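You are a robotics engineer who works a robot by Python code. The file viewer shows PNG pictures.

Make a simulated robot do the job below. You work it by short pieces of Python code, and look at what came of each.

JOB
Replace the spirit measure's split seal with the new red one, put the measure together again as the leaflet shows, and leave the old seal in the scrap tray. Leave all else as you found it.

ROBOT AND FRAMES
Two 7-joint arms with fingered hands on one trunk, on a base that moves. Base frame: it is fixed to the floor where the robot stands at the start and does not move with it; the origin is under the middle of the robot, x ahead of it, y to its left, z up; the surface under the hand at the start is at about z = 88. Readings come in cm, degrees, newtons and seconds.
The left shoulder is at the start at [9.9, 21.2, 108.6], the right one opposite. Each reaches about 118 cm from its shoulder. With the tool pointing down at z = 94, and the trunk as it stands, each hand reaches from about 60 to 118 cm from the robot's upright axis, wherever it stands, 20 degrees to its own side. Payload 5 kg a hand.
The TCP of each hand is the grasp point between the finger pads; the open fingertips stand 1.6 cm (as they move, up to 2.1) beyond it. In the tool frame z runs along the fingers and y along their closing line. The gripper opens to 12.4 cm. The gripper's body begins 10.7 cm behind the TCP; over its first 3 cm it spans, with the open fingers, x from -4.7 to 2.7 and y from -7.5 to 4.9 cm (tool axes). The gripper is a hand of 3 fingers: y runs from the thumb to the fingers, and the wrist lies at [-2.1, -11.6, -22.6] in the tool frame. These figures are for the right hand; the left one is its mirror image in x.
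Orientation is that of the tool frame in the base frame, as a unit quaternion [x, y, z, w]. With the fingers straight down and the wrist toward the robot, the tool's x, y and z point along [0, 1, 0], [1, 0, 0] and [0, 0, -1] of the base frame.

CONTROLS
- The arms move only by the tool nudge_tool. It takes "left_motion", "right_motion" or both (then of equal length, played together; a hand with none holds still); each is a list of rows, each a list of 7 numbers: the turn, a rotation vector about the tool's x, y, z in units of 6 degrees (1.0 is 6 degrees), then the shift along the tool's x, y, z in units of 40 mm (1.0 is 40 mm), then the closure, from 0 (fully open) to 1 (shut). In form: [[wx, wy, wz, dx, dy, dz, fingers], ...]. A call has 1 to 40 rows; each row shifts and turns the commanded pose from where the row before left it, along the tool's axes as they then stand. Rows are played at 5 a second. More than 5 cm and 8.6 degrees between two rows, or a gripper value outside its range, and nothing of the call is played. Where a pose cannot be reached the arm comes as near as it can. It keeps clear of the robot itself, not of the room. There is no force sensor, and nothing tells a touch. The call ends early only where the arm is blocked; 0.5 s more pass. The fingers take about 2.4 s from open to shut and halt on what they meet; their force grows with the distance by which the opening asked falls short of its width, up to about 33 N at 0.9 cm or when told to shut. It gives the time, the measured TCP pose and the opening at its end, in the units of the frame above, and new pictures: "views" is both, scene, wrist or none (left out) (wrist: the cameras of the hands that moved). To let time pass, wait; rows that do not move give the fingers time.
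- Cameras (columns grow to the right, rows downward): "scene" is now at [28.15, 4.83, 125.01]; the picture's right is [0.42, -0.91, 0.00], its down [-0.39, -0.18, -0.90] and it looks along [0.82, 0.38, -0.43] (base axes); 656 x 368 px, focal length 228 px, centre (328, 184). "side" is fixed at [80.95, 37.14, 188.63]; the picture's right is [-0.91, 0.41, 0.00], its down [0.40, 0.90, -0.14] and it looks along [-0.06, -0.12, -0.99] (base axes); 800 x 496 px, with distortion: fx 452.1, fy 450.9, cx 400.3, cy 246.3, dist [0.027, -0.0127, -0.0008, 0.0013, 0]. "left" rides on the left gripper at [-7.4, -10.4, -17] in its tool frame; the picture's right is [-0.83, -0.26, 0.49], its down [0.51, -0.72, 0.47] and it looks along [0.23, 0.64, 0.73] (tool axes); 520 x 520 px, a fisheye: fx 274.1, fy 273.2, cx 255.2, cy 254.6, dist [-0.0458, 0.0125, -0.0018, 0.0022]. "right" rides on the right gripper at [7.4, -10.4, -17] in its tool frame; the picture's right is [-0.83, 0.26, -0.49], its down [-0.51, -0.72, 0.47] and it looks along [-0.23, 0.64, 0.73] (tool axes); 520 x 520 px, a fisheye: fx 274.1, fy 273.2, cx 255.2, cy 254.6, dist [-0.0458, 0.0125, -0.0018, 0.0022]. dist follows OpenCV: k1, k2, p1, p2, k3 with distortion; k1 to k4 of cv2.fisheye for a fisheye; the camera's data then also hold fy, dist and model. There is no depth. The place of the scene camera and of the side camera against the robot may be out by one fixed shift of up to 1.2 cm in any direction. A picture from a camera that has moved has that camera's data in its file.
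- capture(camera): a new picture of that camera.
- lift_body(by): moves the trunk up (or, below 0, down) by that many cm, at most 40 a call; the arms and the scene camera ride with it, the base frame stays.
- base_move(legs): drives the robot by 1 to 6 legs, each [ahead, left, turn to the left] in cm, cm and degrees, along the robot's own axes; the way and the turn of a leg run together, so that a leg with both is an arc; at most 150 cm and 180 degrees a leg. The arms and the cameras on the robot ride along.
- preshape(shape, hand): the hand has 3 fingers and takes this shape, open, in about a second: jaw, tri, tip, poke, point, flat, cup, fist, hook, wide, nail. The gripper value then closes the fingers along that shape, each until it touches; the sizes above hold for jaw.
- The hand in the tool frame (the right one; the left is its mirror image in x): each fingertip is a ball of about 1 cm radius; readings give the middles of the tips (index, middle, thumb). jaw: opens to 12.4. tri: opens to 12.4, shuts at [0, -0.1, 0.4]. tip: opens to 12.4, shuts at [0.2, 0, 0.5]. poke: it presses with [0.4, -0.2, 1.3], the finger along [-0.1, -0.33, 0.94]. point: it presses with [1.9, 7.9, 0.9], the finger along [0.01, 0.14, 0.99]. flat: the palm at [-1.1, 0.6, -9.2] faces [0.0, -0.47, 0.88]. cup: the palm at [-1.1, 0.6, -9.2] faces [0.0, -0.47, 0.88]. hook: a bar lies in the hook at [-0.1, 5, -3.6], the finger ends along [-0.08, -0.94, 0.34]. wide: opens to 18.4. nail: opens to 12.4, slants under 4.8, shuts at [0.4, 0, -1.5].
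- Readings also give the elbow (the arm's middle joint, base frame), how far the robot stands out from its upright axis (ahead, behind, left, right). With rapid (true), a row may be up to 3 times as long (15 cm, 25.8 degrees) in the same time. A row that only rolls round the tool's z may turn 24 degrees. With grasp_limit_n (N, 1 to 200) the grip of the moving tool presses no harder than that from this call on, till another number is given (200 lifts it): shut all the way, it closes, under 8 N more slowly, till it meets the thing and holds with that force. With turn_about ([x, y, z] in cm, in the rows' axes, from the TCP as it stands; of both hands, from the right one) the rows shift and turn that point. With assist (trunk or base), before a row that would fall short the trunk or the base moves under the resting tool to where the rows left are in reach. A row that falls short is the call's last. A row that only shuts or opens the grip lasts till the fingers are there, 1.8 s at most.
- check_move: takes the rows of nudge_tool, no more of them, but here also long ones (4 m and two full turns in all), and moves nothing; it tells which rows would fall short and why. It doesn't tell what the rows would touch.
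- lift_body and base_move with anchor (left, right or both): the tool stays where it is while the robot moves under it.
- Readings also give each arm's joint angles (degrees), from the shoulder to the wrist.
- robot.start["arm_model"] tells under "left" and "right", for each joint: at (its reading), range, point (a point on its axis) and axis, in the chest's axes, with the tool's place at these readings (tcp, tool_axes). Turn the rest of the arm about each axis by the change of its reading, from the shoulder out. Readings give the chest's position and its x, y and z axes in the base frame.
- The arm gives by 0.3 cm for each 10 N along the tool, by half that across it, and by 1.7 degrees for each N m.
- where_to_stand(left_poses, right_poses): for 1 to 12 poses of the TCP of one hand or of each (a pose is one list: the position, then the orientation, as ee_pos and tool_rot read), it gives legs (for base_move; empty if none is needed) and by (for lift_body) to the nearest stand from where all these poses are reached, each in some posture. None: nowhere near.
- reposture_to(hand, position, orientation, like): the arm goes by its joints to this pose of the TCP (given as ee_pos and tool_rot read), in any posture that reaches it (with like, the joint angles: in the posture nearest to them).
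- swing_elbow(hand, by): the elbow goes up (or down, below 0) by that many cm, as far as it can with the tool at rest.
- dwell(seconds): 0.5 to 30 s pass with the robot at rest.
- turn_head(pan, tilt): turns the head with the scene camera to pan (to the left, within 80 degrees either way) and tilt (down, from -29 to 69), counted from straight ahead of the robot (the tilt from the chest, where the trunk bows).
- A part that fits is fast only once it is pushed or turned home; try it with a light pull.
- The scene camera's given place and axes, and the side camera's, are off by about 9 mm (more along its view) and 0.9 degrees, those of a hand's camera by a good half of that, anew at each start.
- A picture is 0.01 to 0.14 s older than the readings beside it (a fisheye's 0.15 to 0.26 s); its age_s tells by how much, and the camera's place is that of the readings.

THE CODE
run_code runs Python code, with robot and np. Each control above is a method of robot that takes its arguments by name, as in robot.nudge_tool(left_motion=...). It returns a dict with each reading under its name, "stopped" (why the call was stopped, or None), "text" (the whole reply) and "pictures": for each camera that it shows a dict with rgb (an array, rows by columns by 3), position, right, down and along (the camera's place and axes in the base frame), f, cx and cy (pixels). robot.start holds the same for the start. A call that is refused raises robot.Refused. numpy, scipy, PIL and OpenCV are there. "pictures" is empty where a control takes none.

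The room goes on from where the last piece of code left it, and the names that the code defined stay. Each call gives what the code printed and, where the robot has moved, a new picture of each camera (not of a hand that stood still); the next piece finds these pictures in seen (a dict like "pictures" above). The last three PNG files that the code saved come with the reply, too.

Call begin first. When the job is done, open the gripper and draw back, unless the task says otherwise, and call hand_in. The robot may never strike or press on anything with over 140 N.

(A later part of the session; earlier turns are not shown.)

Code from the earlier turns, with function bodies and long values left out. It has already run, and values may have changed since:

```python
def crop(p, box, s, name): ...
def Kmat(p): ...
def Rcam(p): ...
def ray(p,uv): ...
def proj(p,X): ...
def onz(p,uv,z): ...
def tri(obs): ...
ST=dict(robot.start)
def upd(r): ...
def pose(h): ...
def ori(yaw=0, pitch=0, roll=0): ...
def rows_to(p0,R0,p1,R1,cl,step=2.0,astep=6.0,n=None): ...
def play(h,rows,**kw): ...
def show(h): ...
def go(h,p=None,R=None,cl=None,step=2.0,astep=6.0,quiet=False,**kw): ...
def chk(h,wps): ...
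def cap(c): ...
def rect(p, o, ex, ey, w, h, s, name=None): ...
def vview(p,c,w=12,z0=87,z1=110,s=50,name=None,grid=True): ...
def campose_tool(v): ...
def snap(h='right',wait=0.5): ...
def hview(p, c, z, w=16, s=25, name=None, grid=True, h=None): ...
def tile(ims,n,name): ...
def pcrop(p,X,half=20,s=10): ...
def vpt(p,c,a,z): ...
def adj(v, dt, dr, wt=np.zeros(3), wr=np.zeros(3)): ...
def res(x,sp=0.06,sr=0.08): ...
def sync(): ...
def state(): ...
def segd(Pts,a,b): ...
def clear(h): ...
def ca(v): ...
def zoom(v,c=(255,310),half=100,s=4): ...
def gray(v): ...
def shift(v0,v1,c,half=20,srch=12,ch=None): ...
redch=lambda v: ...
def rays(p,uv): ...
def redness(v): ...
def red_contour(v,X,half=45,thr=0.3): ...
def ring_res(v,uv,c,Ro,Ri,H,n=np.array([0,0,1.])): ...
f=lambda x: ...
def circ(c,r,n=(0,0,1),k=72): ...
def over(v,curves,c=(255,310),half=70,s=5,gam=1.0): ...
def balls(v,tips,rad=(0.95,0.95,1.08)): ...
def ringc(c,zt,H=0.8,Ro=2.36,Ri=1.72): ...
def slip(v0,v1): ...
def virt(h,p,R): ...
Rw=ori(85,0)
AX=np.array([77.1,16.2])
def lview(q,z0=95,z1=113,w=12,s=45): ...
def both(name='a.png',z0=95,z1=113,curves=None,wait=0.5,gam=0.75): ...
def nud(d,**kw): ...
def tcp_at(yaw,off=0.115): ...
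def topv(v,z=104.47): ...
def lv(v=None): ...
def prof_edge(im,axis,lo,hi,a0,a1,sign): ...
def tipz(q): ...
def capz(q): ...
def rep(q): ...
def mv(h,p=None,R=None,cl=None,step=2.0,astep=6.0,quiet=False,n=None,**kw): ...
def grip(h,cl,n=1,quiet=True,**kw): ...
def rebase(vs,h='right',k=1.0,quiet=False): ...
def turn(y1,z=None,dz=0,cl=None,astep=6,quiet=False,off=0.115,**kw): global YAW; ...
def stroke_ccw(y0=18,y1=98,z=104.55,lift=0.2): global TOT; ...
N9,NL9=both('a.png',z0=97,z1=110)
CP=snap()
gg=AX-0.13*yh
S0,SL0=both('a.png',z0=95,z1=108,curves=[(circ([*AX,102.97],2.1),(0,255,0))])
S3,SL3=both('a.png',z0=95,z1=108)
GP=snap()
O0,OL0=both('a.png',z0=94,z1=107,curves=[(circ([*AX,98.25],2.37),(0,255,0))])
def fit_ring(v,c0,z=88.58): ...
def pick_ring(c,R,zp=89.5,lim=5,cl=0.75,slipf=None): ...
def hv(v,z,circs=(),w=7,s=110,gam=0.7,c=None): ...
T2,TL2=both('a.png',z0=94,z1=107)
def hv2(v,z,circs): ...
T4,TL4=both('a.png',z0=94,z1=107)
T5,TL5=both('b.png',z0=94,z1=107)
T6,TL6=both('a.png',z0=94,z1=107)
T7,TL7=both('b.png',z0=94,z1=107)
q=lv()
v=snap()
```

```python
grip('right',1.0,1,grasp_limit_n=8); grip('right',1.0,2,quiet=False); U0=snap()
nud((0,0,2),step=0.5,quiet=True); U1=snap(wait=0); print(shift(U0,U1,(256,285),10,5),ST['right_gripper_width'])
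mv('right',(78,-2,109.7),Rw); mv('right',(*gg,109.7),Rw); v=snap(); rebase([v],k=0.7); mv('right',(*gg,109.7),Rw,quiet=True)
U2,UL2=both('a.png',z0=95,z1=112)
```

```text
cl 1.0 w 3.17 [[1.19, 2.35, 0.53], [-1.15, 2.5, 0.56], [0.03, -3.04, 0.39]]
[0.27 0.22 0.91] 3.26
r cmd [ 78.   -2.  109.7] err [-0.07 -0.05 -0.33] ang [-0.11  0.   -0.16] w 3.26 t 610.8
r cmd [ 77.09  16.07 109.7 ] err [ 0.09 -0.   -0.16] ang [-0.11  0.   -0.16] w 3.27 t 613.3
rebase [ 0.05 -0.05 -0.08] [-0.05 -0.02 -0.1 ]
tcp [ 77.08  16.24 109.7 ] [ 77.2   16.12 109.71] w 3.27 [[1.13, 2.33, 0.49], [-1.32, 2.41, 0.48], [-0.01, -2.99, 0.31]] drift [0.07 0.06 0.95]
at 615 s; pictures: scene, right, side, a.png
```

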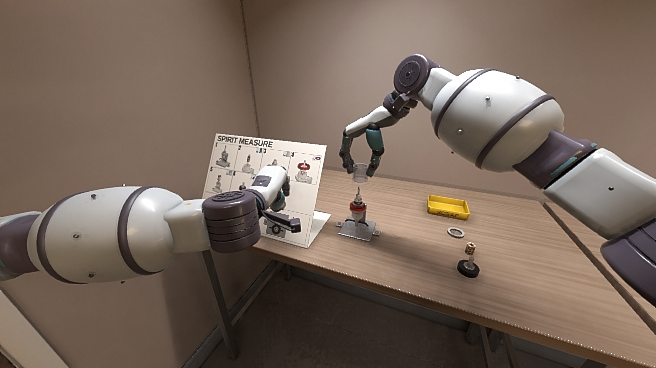

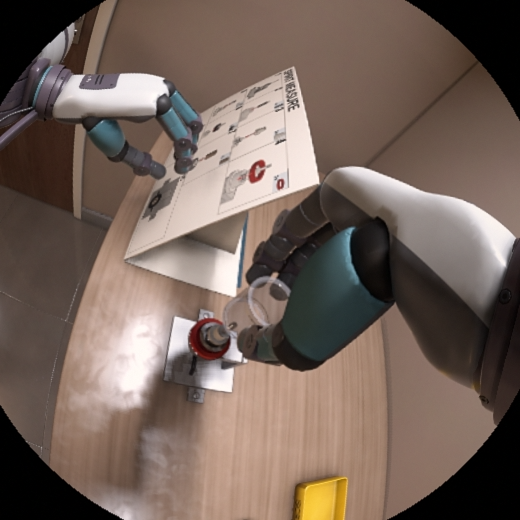

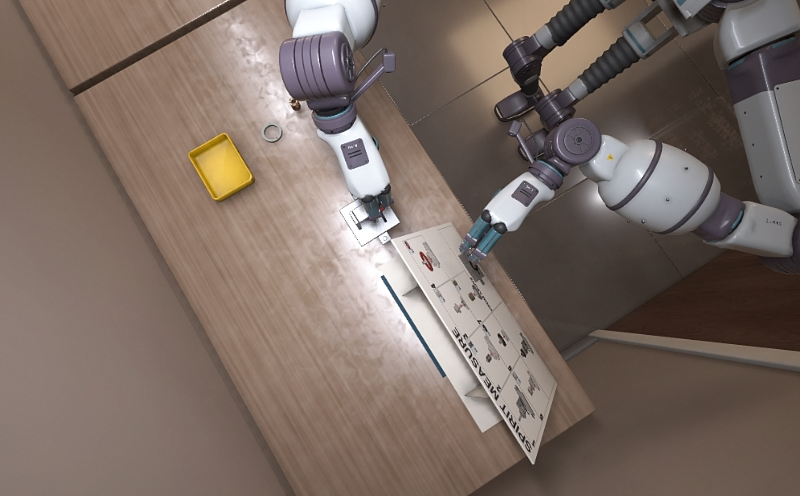

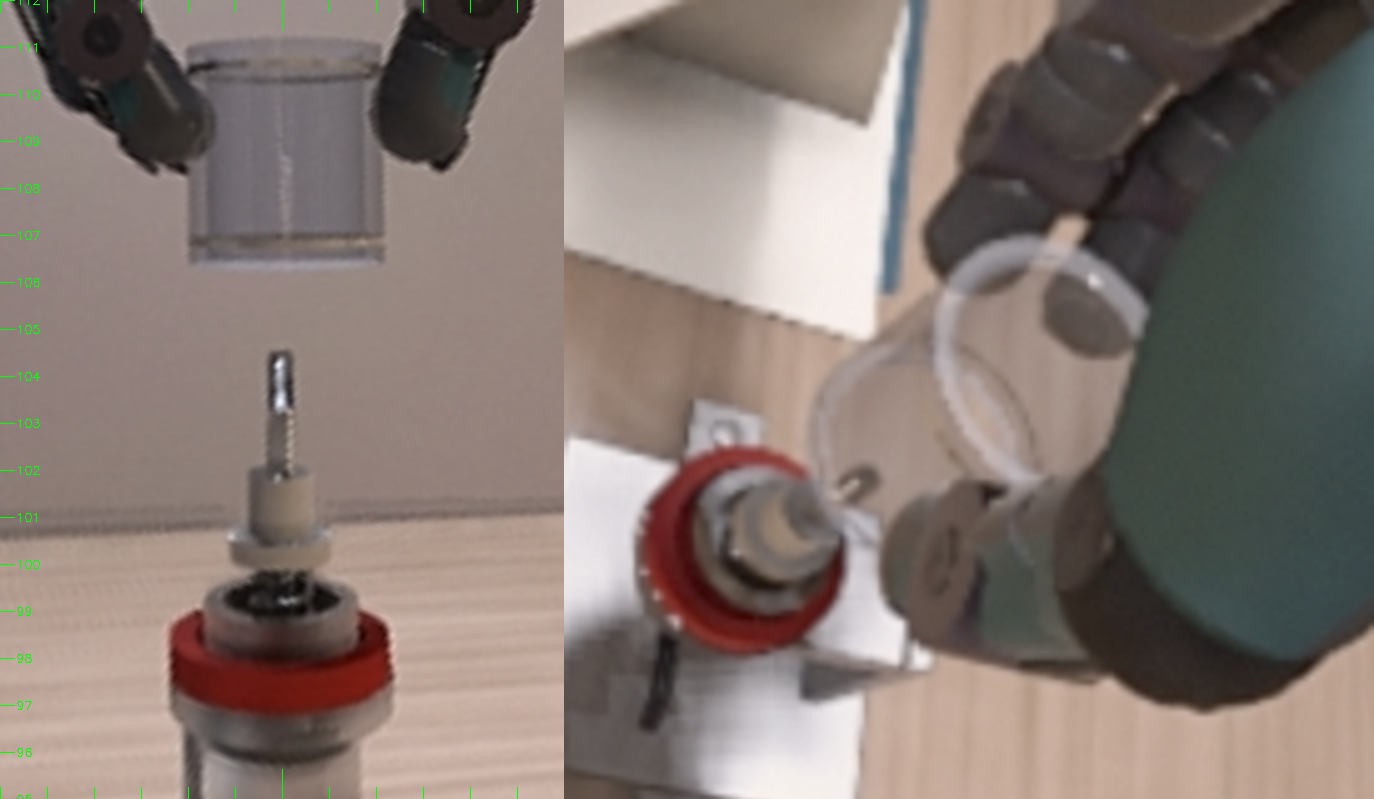

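```python
nud((0.05,0.15,0),quiet=True); nud((0,0,-6.6),step=0.8)
U3,UL3=both('a.png',z0=95,z1=108)
def cmp(v0,v1,pts,half=10):
    for k,c in pts.items(): print(' ',k,shift(v0,v1,c,half,8))
cmp(S3,U3,dict(plate_corner=(187,302),spout=(209,365),glass_rim=(252,297),glass_top=(266,276),leafcorner=(130,236)))
tile([zoom(S3,c=(240,320),half=70,s=5),zoom(U3,c=(240,320),half=70,s=5)],2,'b.png')
```

```text
r cmd [ 77.14  16.22 103.1 ] err [-0.12 -0.16  0.17] ang [0.01 0.23 0.19] w 3.1 t 617.5
tcp [ 77.13  16.21 103.24] [ 77.04  16.07 103.25] w 3.1 [[1.13, 2.33, 0.49], [-1.18, 2.46, 0.48], [0.01, -3.04, 0.39]] drift [0.1  0.04 0.94]
  plate_corner [-0.56  1.15  0.97]
  spout [-0.87  0.07  0.97]
  glass_rim [-1.21  1.13  0.94]
  glass_top [-1.34  1.82  0.95]
  leafcorner [0.32 1.3  0.96]
at 618 s; pictures: scene, right, side, a.png, b.png
```

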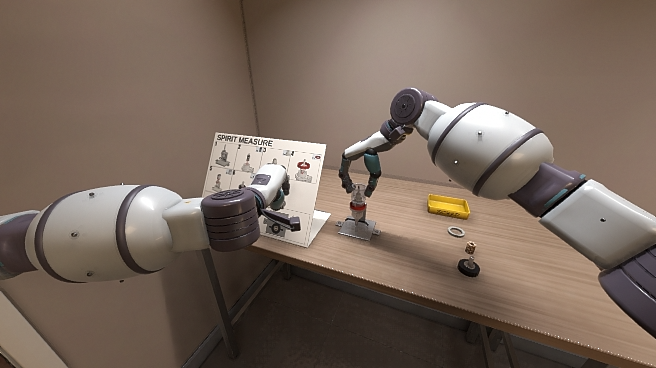

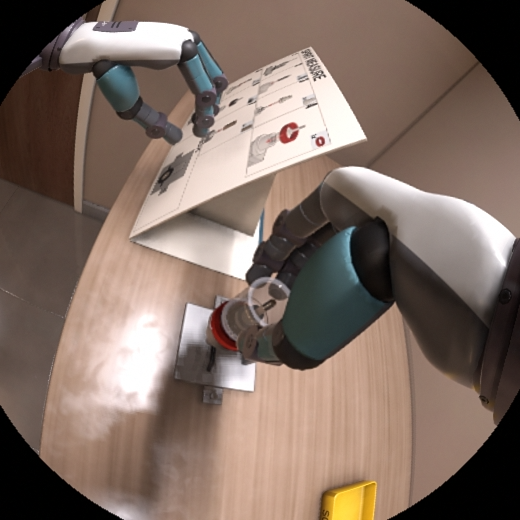

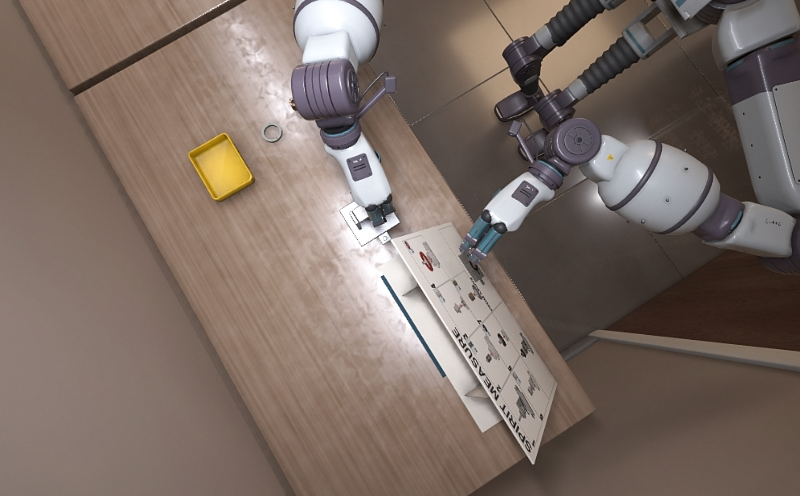

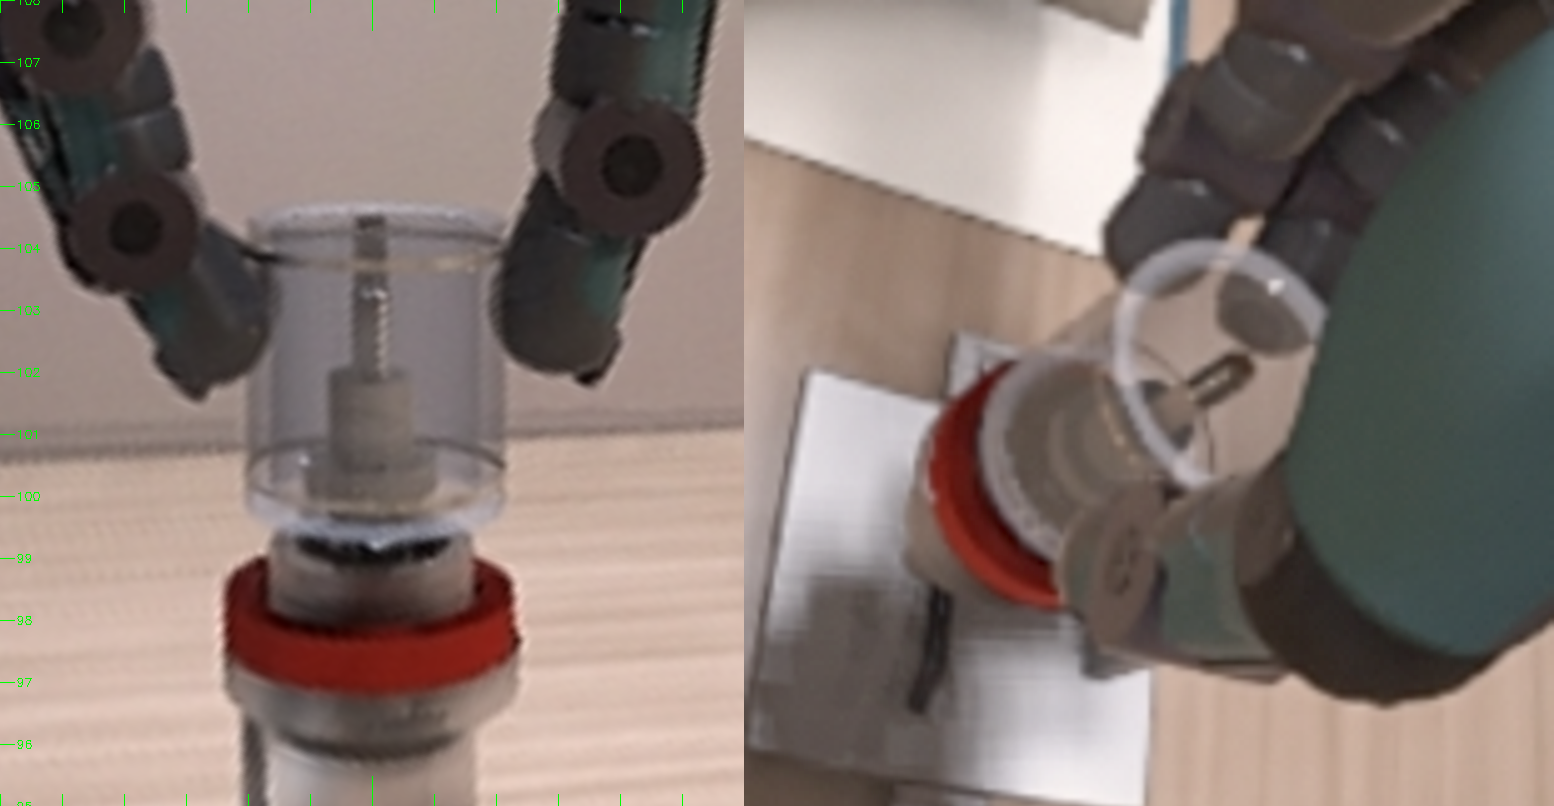

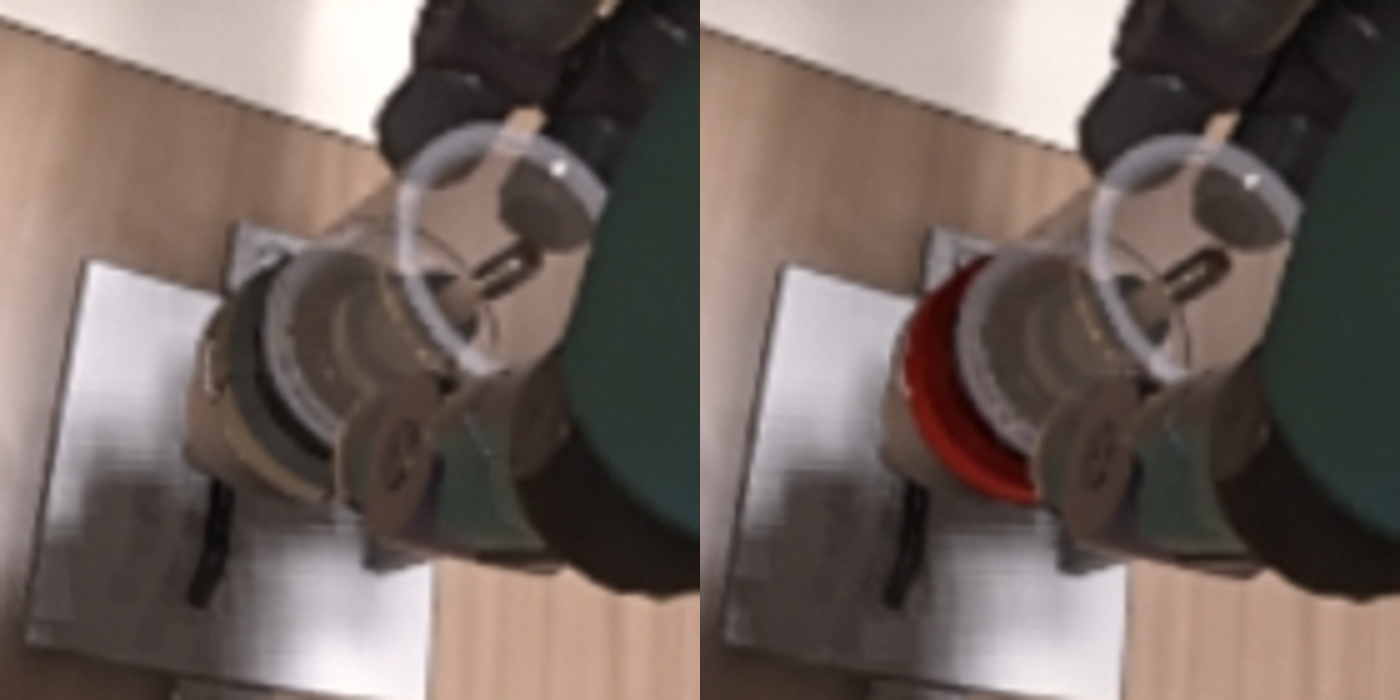

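```python
nud((0.03,0.06,0),quiet=True); nud((0,0,-0.8),step=0.12)
U4,UL4=both('a.png',z0=95,z1=108); cmp(U3,U4,dict(glass_rim=(251,298),glass_top=(265,278)))
```

```text
r cmd [ 77.17  16.28 102.3 ] err [-0.12 -0.05 -0.05] ang [-0.1   0.23  0.19] w 3.16 t 620.1
tcp [ 77.14  16.36 102.42] [ 77.06  16.23 102.27] w 3.16 [[1.16, 2.32, 0.53], [-1.31, 2.45, 0.46], [0.01, -3.04, 0.39]] drift [0.08 0.04 0.94]
  glass_rim [-0.11 -1.27  0.83]
  glass_top [ 0.41 -0.54  0.95]
at 621 s; pictures: scene, right, side, a.png
```

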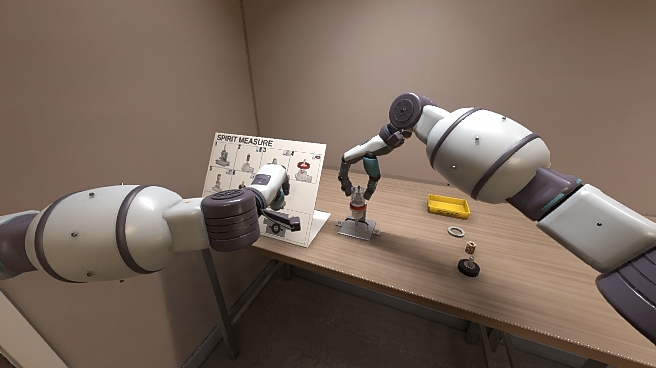

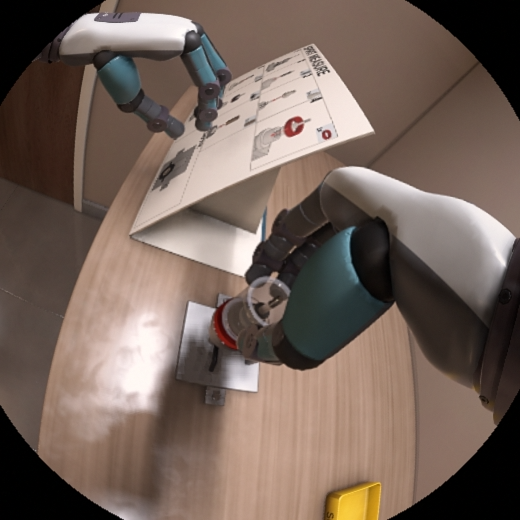

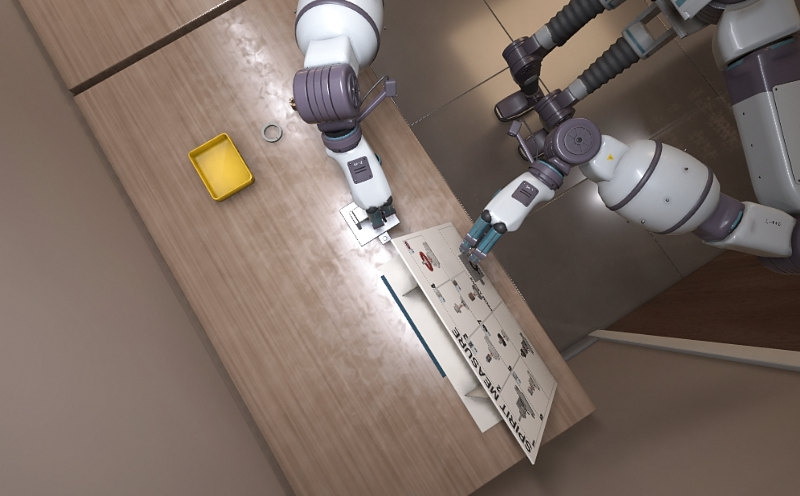

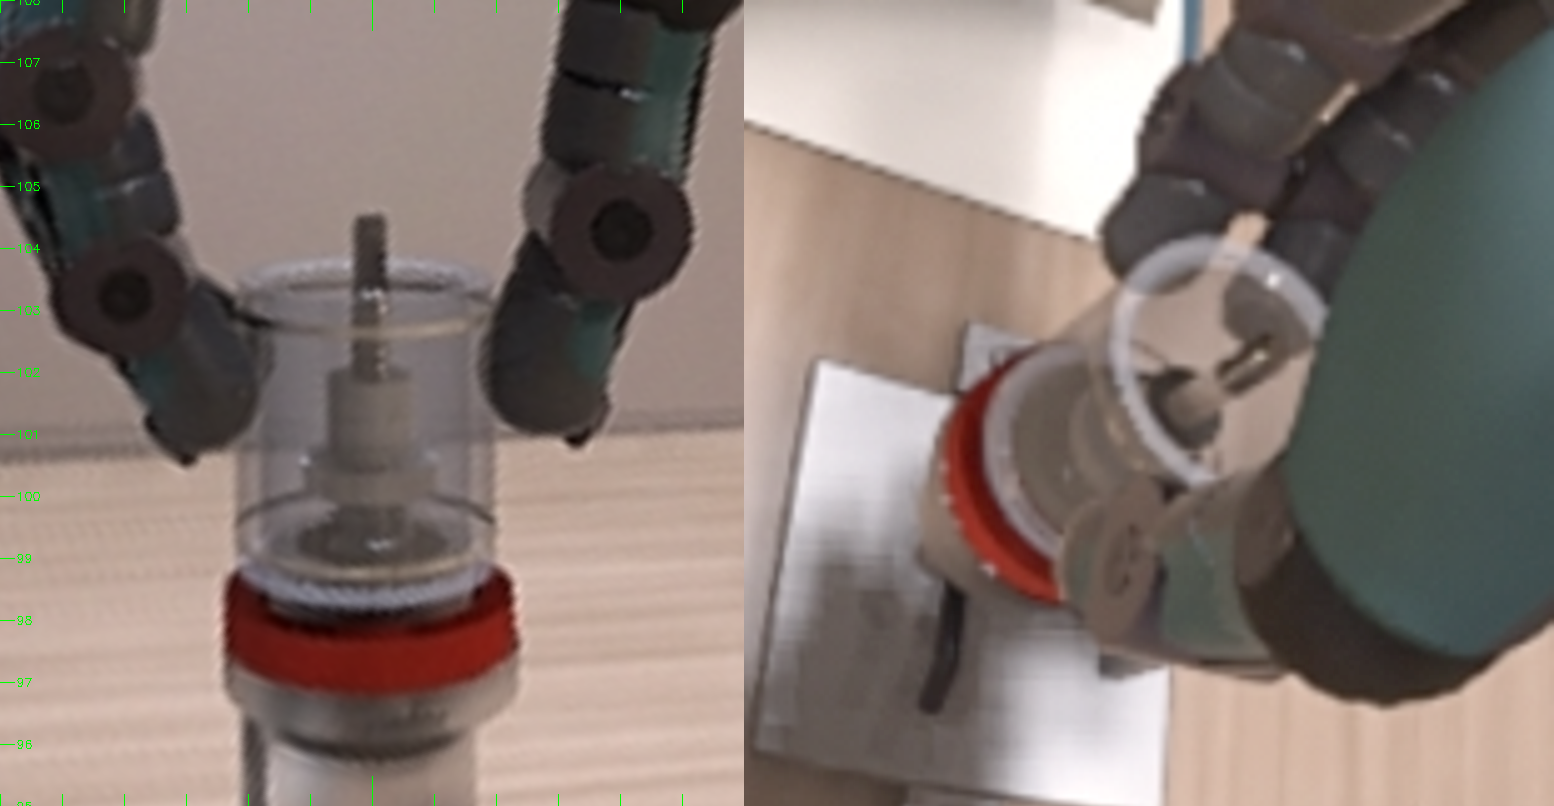

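```python
nud((0.03,-0.07,-0.52),step=0.1)
U5,UL5=both('a.png',z0=95,z1=108)
nud((0,0,0.1),quiet=True); grip('right',0.7,2); grip('right',0.5,1)
U6=snap(); q=lv()
tile([vview(lv(SL0),AX,w=7,z0=95,z1=105,s=80),vview(q,AX,w=7,z0=95,z1=105,s=80)],2,'b.png')
tile([hv(S0,103.05,(2.08,)),hv(U6,103.05,(2.08,))],2,'c.png')
```

```text
r cmd [ 77.2   16.21 101.78] err [ 0.13  0.08 -0.  ] ang [0.01 0.23 0.19] w 3.18 t 622.1
tcp [ 77.13  16.35 101.86] [ 77.33  16.28 101.78] w 3.18 [[1.16, 2.32, 0.53], [-1.31, 2.45, 0.46], [0.01, -3.04, 0.39]] drift [0.06 0.04 0.94]
at 626 s; pictures: scene, right, side, a.png, b.png, c.png
```

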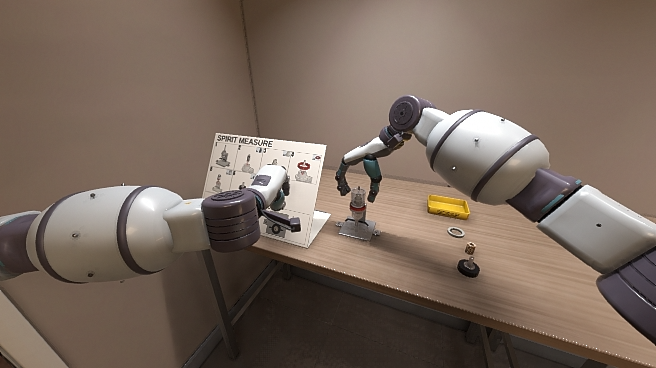

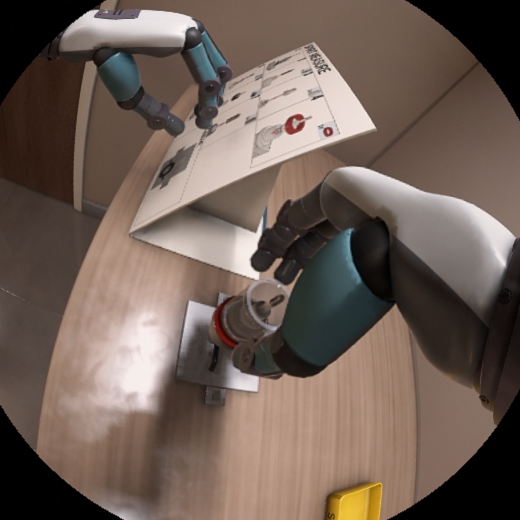

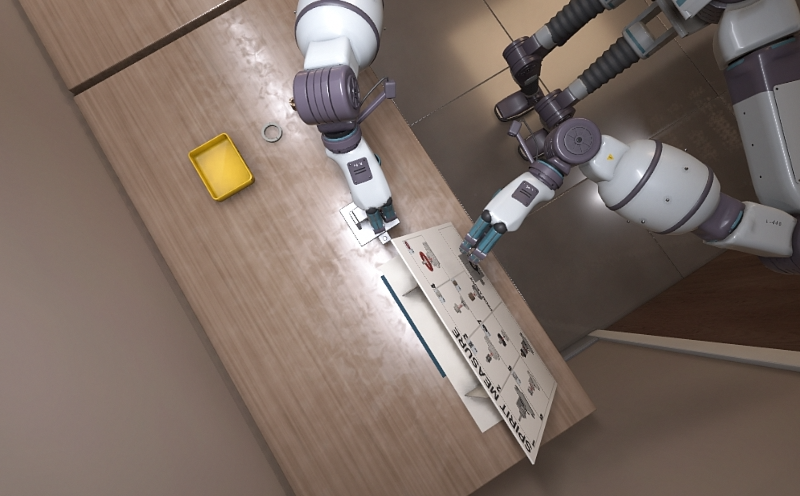

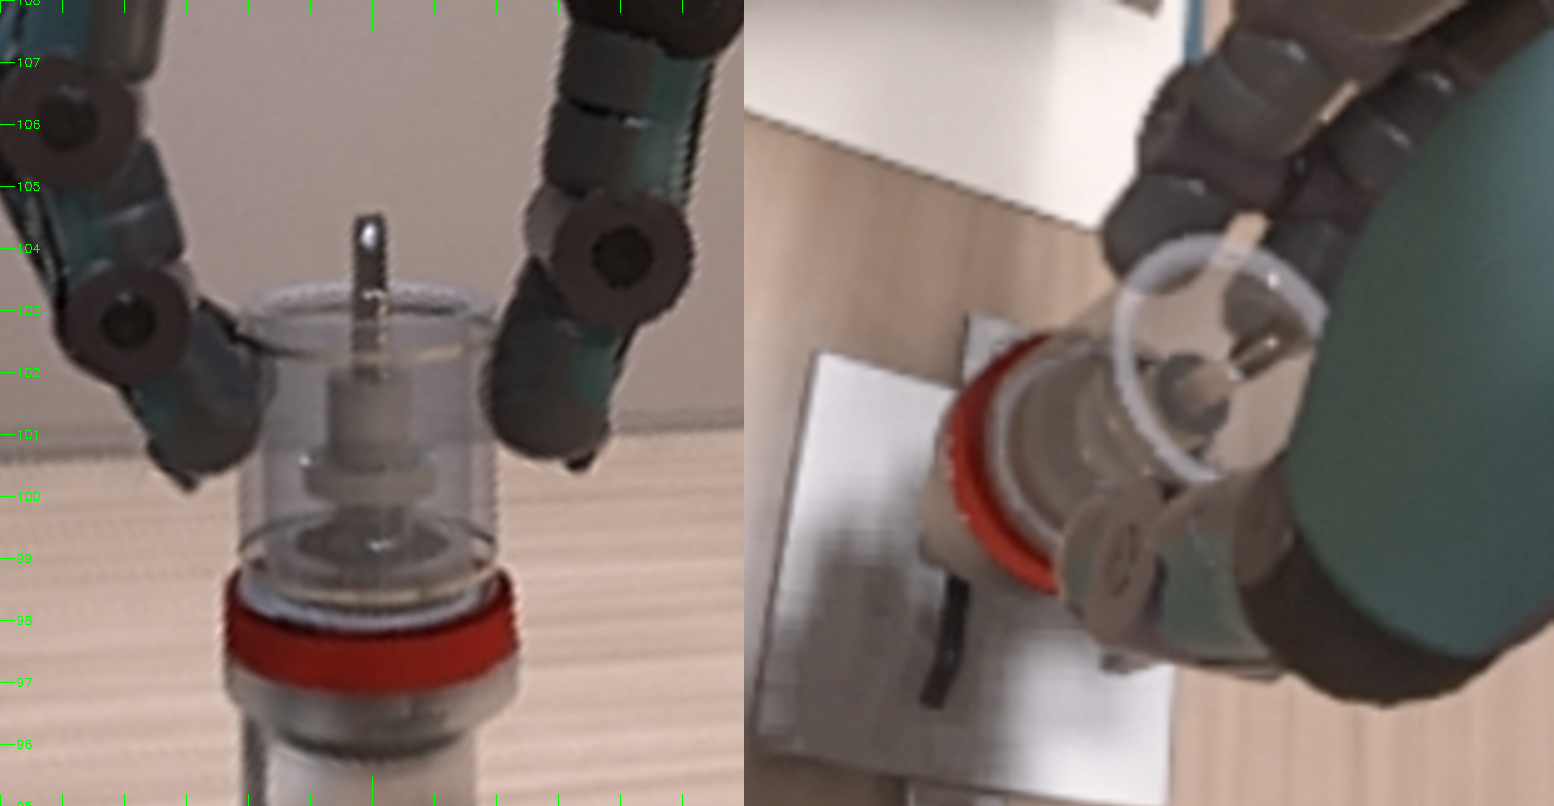

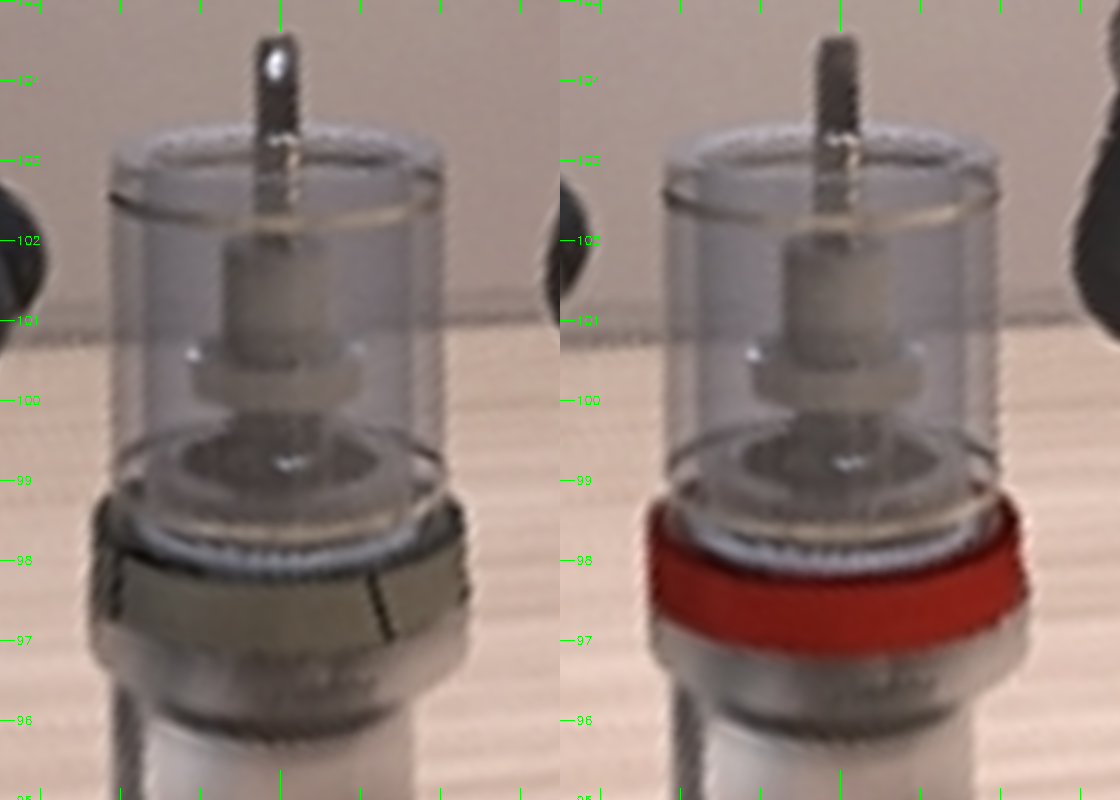

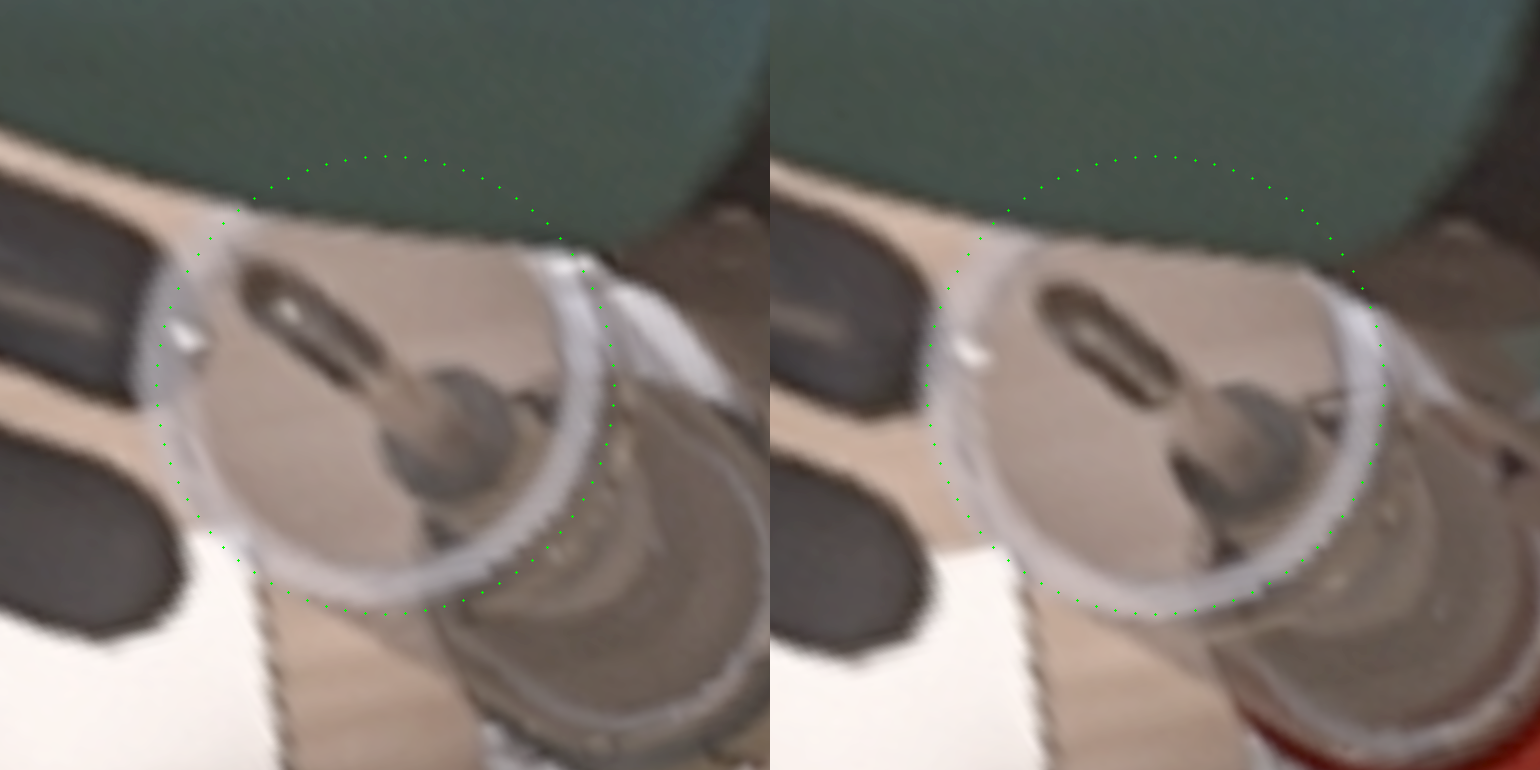

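```python
nud((0,0,7.5),step=1.2,quiet=True)
mv('right',(77,-2,108),Rw,cl=0.48); mv('right',(76.9,-14.8,97),Rw); v=snap(); rebase([v],k=0.7)
mv('right',(76.9,-14.8,90.3),Rw,step=1); v=snap(); rebase([v],k=0.6); print(campose_tool(v)[0],v['tp'])
tile([hv(CP,89.68,(2.35,),c=(76.9,-14.7)),hv(v,89.68,(2.35,),c=(76.9,-14.7))],2,'b.png')
```

```text
r cmd [ 77.  -2. 108.] err [ 0.06 -0.07 -0.23] ang [0.01 0.23 0.19] w 6.35 t 630.4
r cmd [ 76.9 -14.8  97. ] err [-0.04 -0.2  -0.27] ang [0.12 0.11 0.19] w 6.35 t 632.7
rebase [-0.   -0.09 -0.17] [0.05 0.15 0.16]
r cmd [ 76.9 -14.8  90.3] err [0.01 0.06 0.32] ang [0.01 0.23 0.19] w 6.35 t 635.1
rebase [0.03 0.03 0.18] [0.04 0.12 0.08]
[ 77.   -14.78  90.62] [ 76.89 -14.71  90.59]
at 636 s; pictures: scene, right, side, b.png
```

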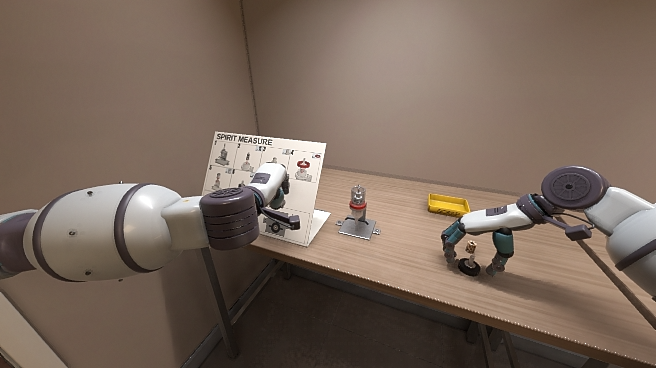

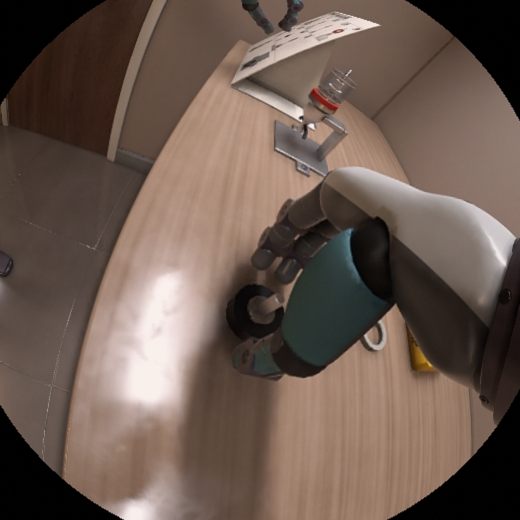

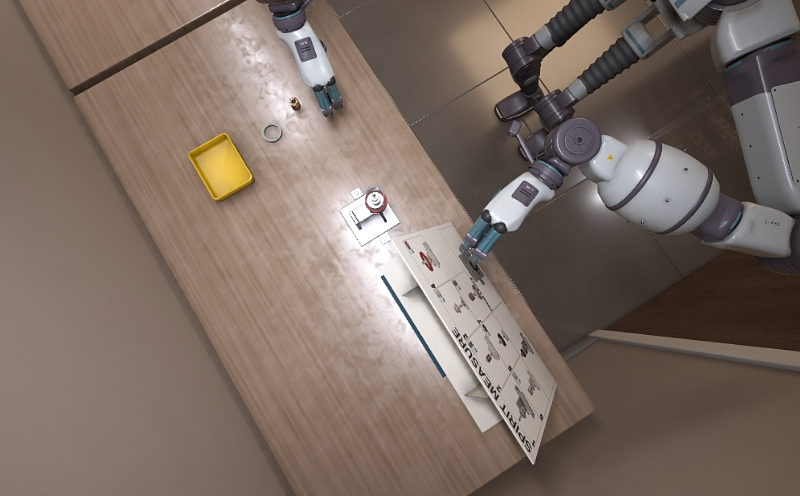

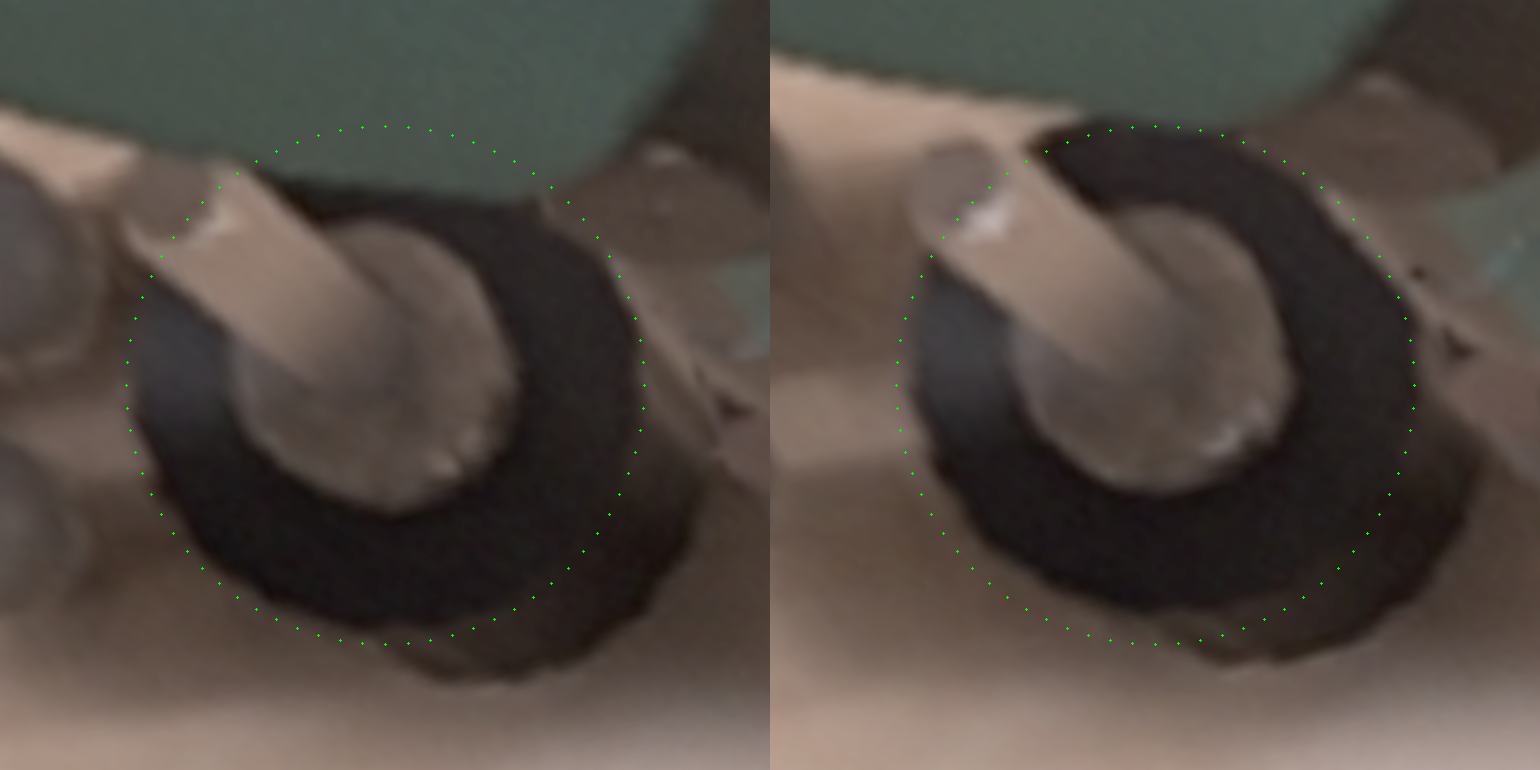

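```python
mv('right',(77.02,-14.86,89.65),Rw,step=0.4); v=snap(); print(campose_tool(v)[0],v['tp'])
grip('right',1.0,1,grasp_limit_n=12); grip('right',1.0,2,quiet=False); V0=snap()
nud((0,0,2),step=0.4,quiet=True); V1=snap(wait=0); print(shift(V0,V1,(262,300),14,5),ST['right_gripper_width'])
R98=ori(98); YAW=98
mv('right',(77,-8,100),Rw); mv('right',(77,4,108),R98); mv('right',(*tcp_at(98),108),R98); v=snap(); rebase([v],k=0.7)
mv('right',(*tcp_at(98),106.45),R98,step=0.5)
V2,VL2=both('a.png',z0=97,z1=110); rep(VL2)
tile([zoom(N9,c=(240,320),half=70,s=5),zoom(V2,c=(240,320),half=70,s=5)],2,'b.png')
```

```text
r cmd [ 77.02 -14.86  89.65] err [-0.03 -0.02 -0.08] ang [0.01 0.23 0.19] w 6.37 t 636.4
[ 76.96 -14.84  89.64] [ 76.99 -14.87  89.57]
cl 1.0 w 3.91 [[1.2, 2.61, 0.54], [-1.32, 2.81, 0.4], [-0.01, -3.19, 0.27]]
[-0.01 -0.35  0.98] 3.8
r cmd [ 77.  -8. 100.] err [ 0.    0.2  -0.14] ang [-0.1   0.23  0.19] w 3.8 t 642.2
r cmd [ 77.   4. 108.] err [0.01 0.12 0.08] ang [-0.11 -0.01 -0.09] w 3.8 t 644.2
r cmd [ 77.12  16.09 108.  ] err [ 0.11  0.04 -0.07] ang [-0.23 -0.02 -0.2 ] w 3.8 t 646.0
rebase [ 0.05 -0.03 -0.03] [-0.04 -0.13 -0.17]
r cmd [ 77.12  16.09 106.45] err [-0.09  0.18  0.09] ang [-0.11 -0.01 -0.2 ] w 3.8 t 647.5
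tcp [ 77.    16.23 106.64] [ 77.04  16.27 106.58] w 3.8 [[1.2, 2.51, 0.49], [-1.37, 2.65, 0.4], [-0.01, -3.19, 0.27]] drift [0.1  0.05 0.93]
tip [2.1, -0.1, 0.95] capz 102.924
at 648 s; pictures: scene, right, side, a.png, b.png
```

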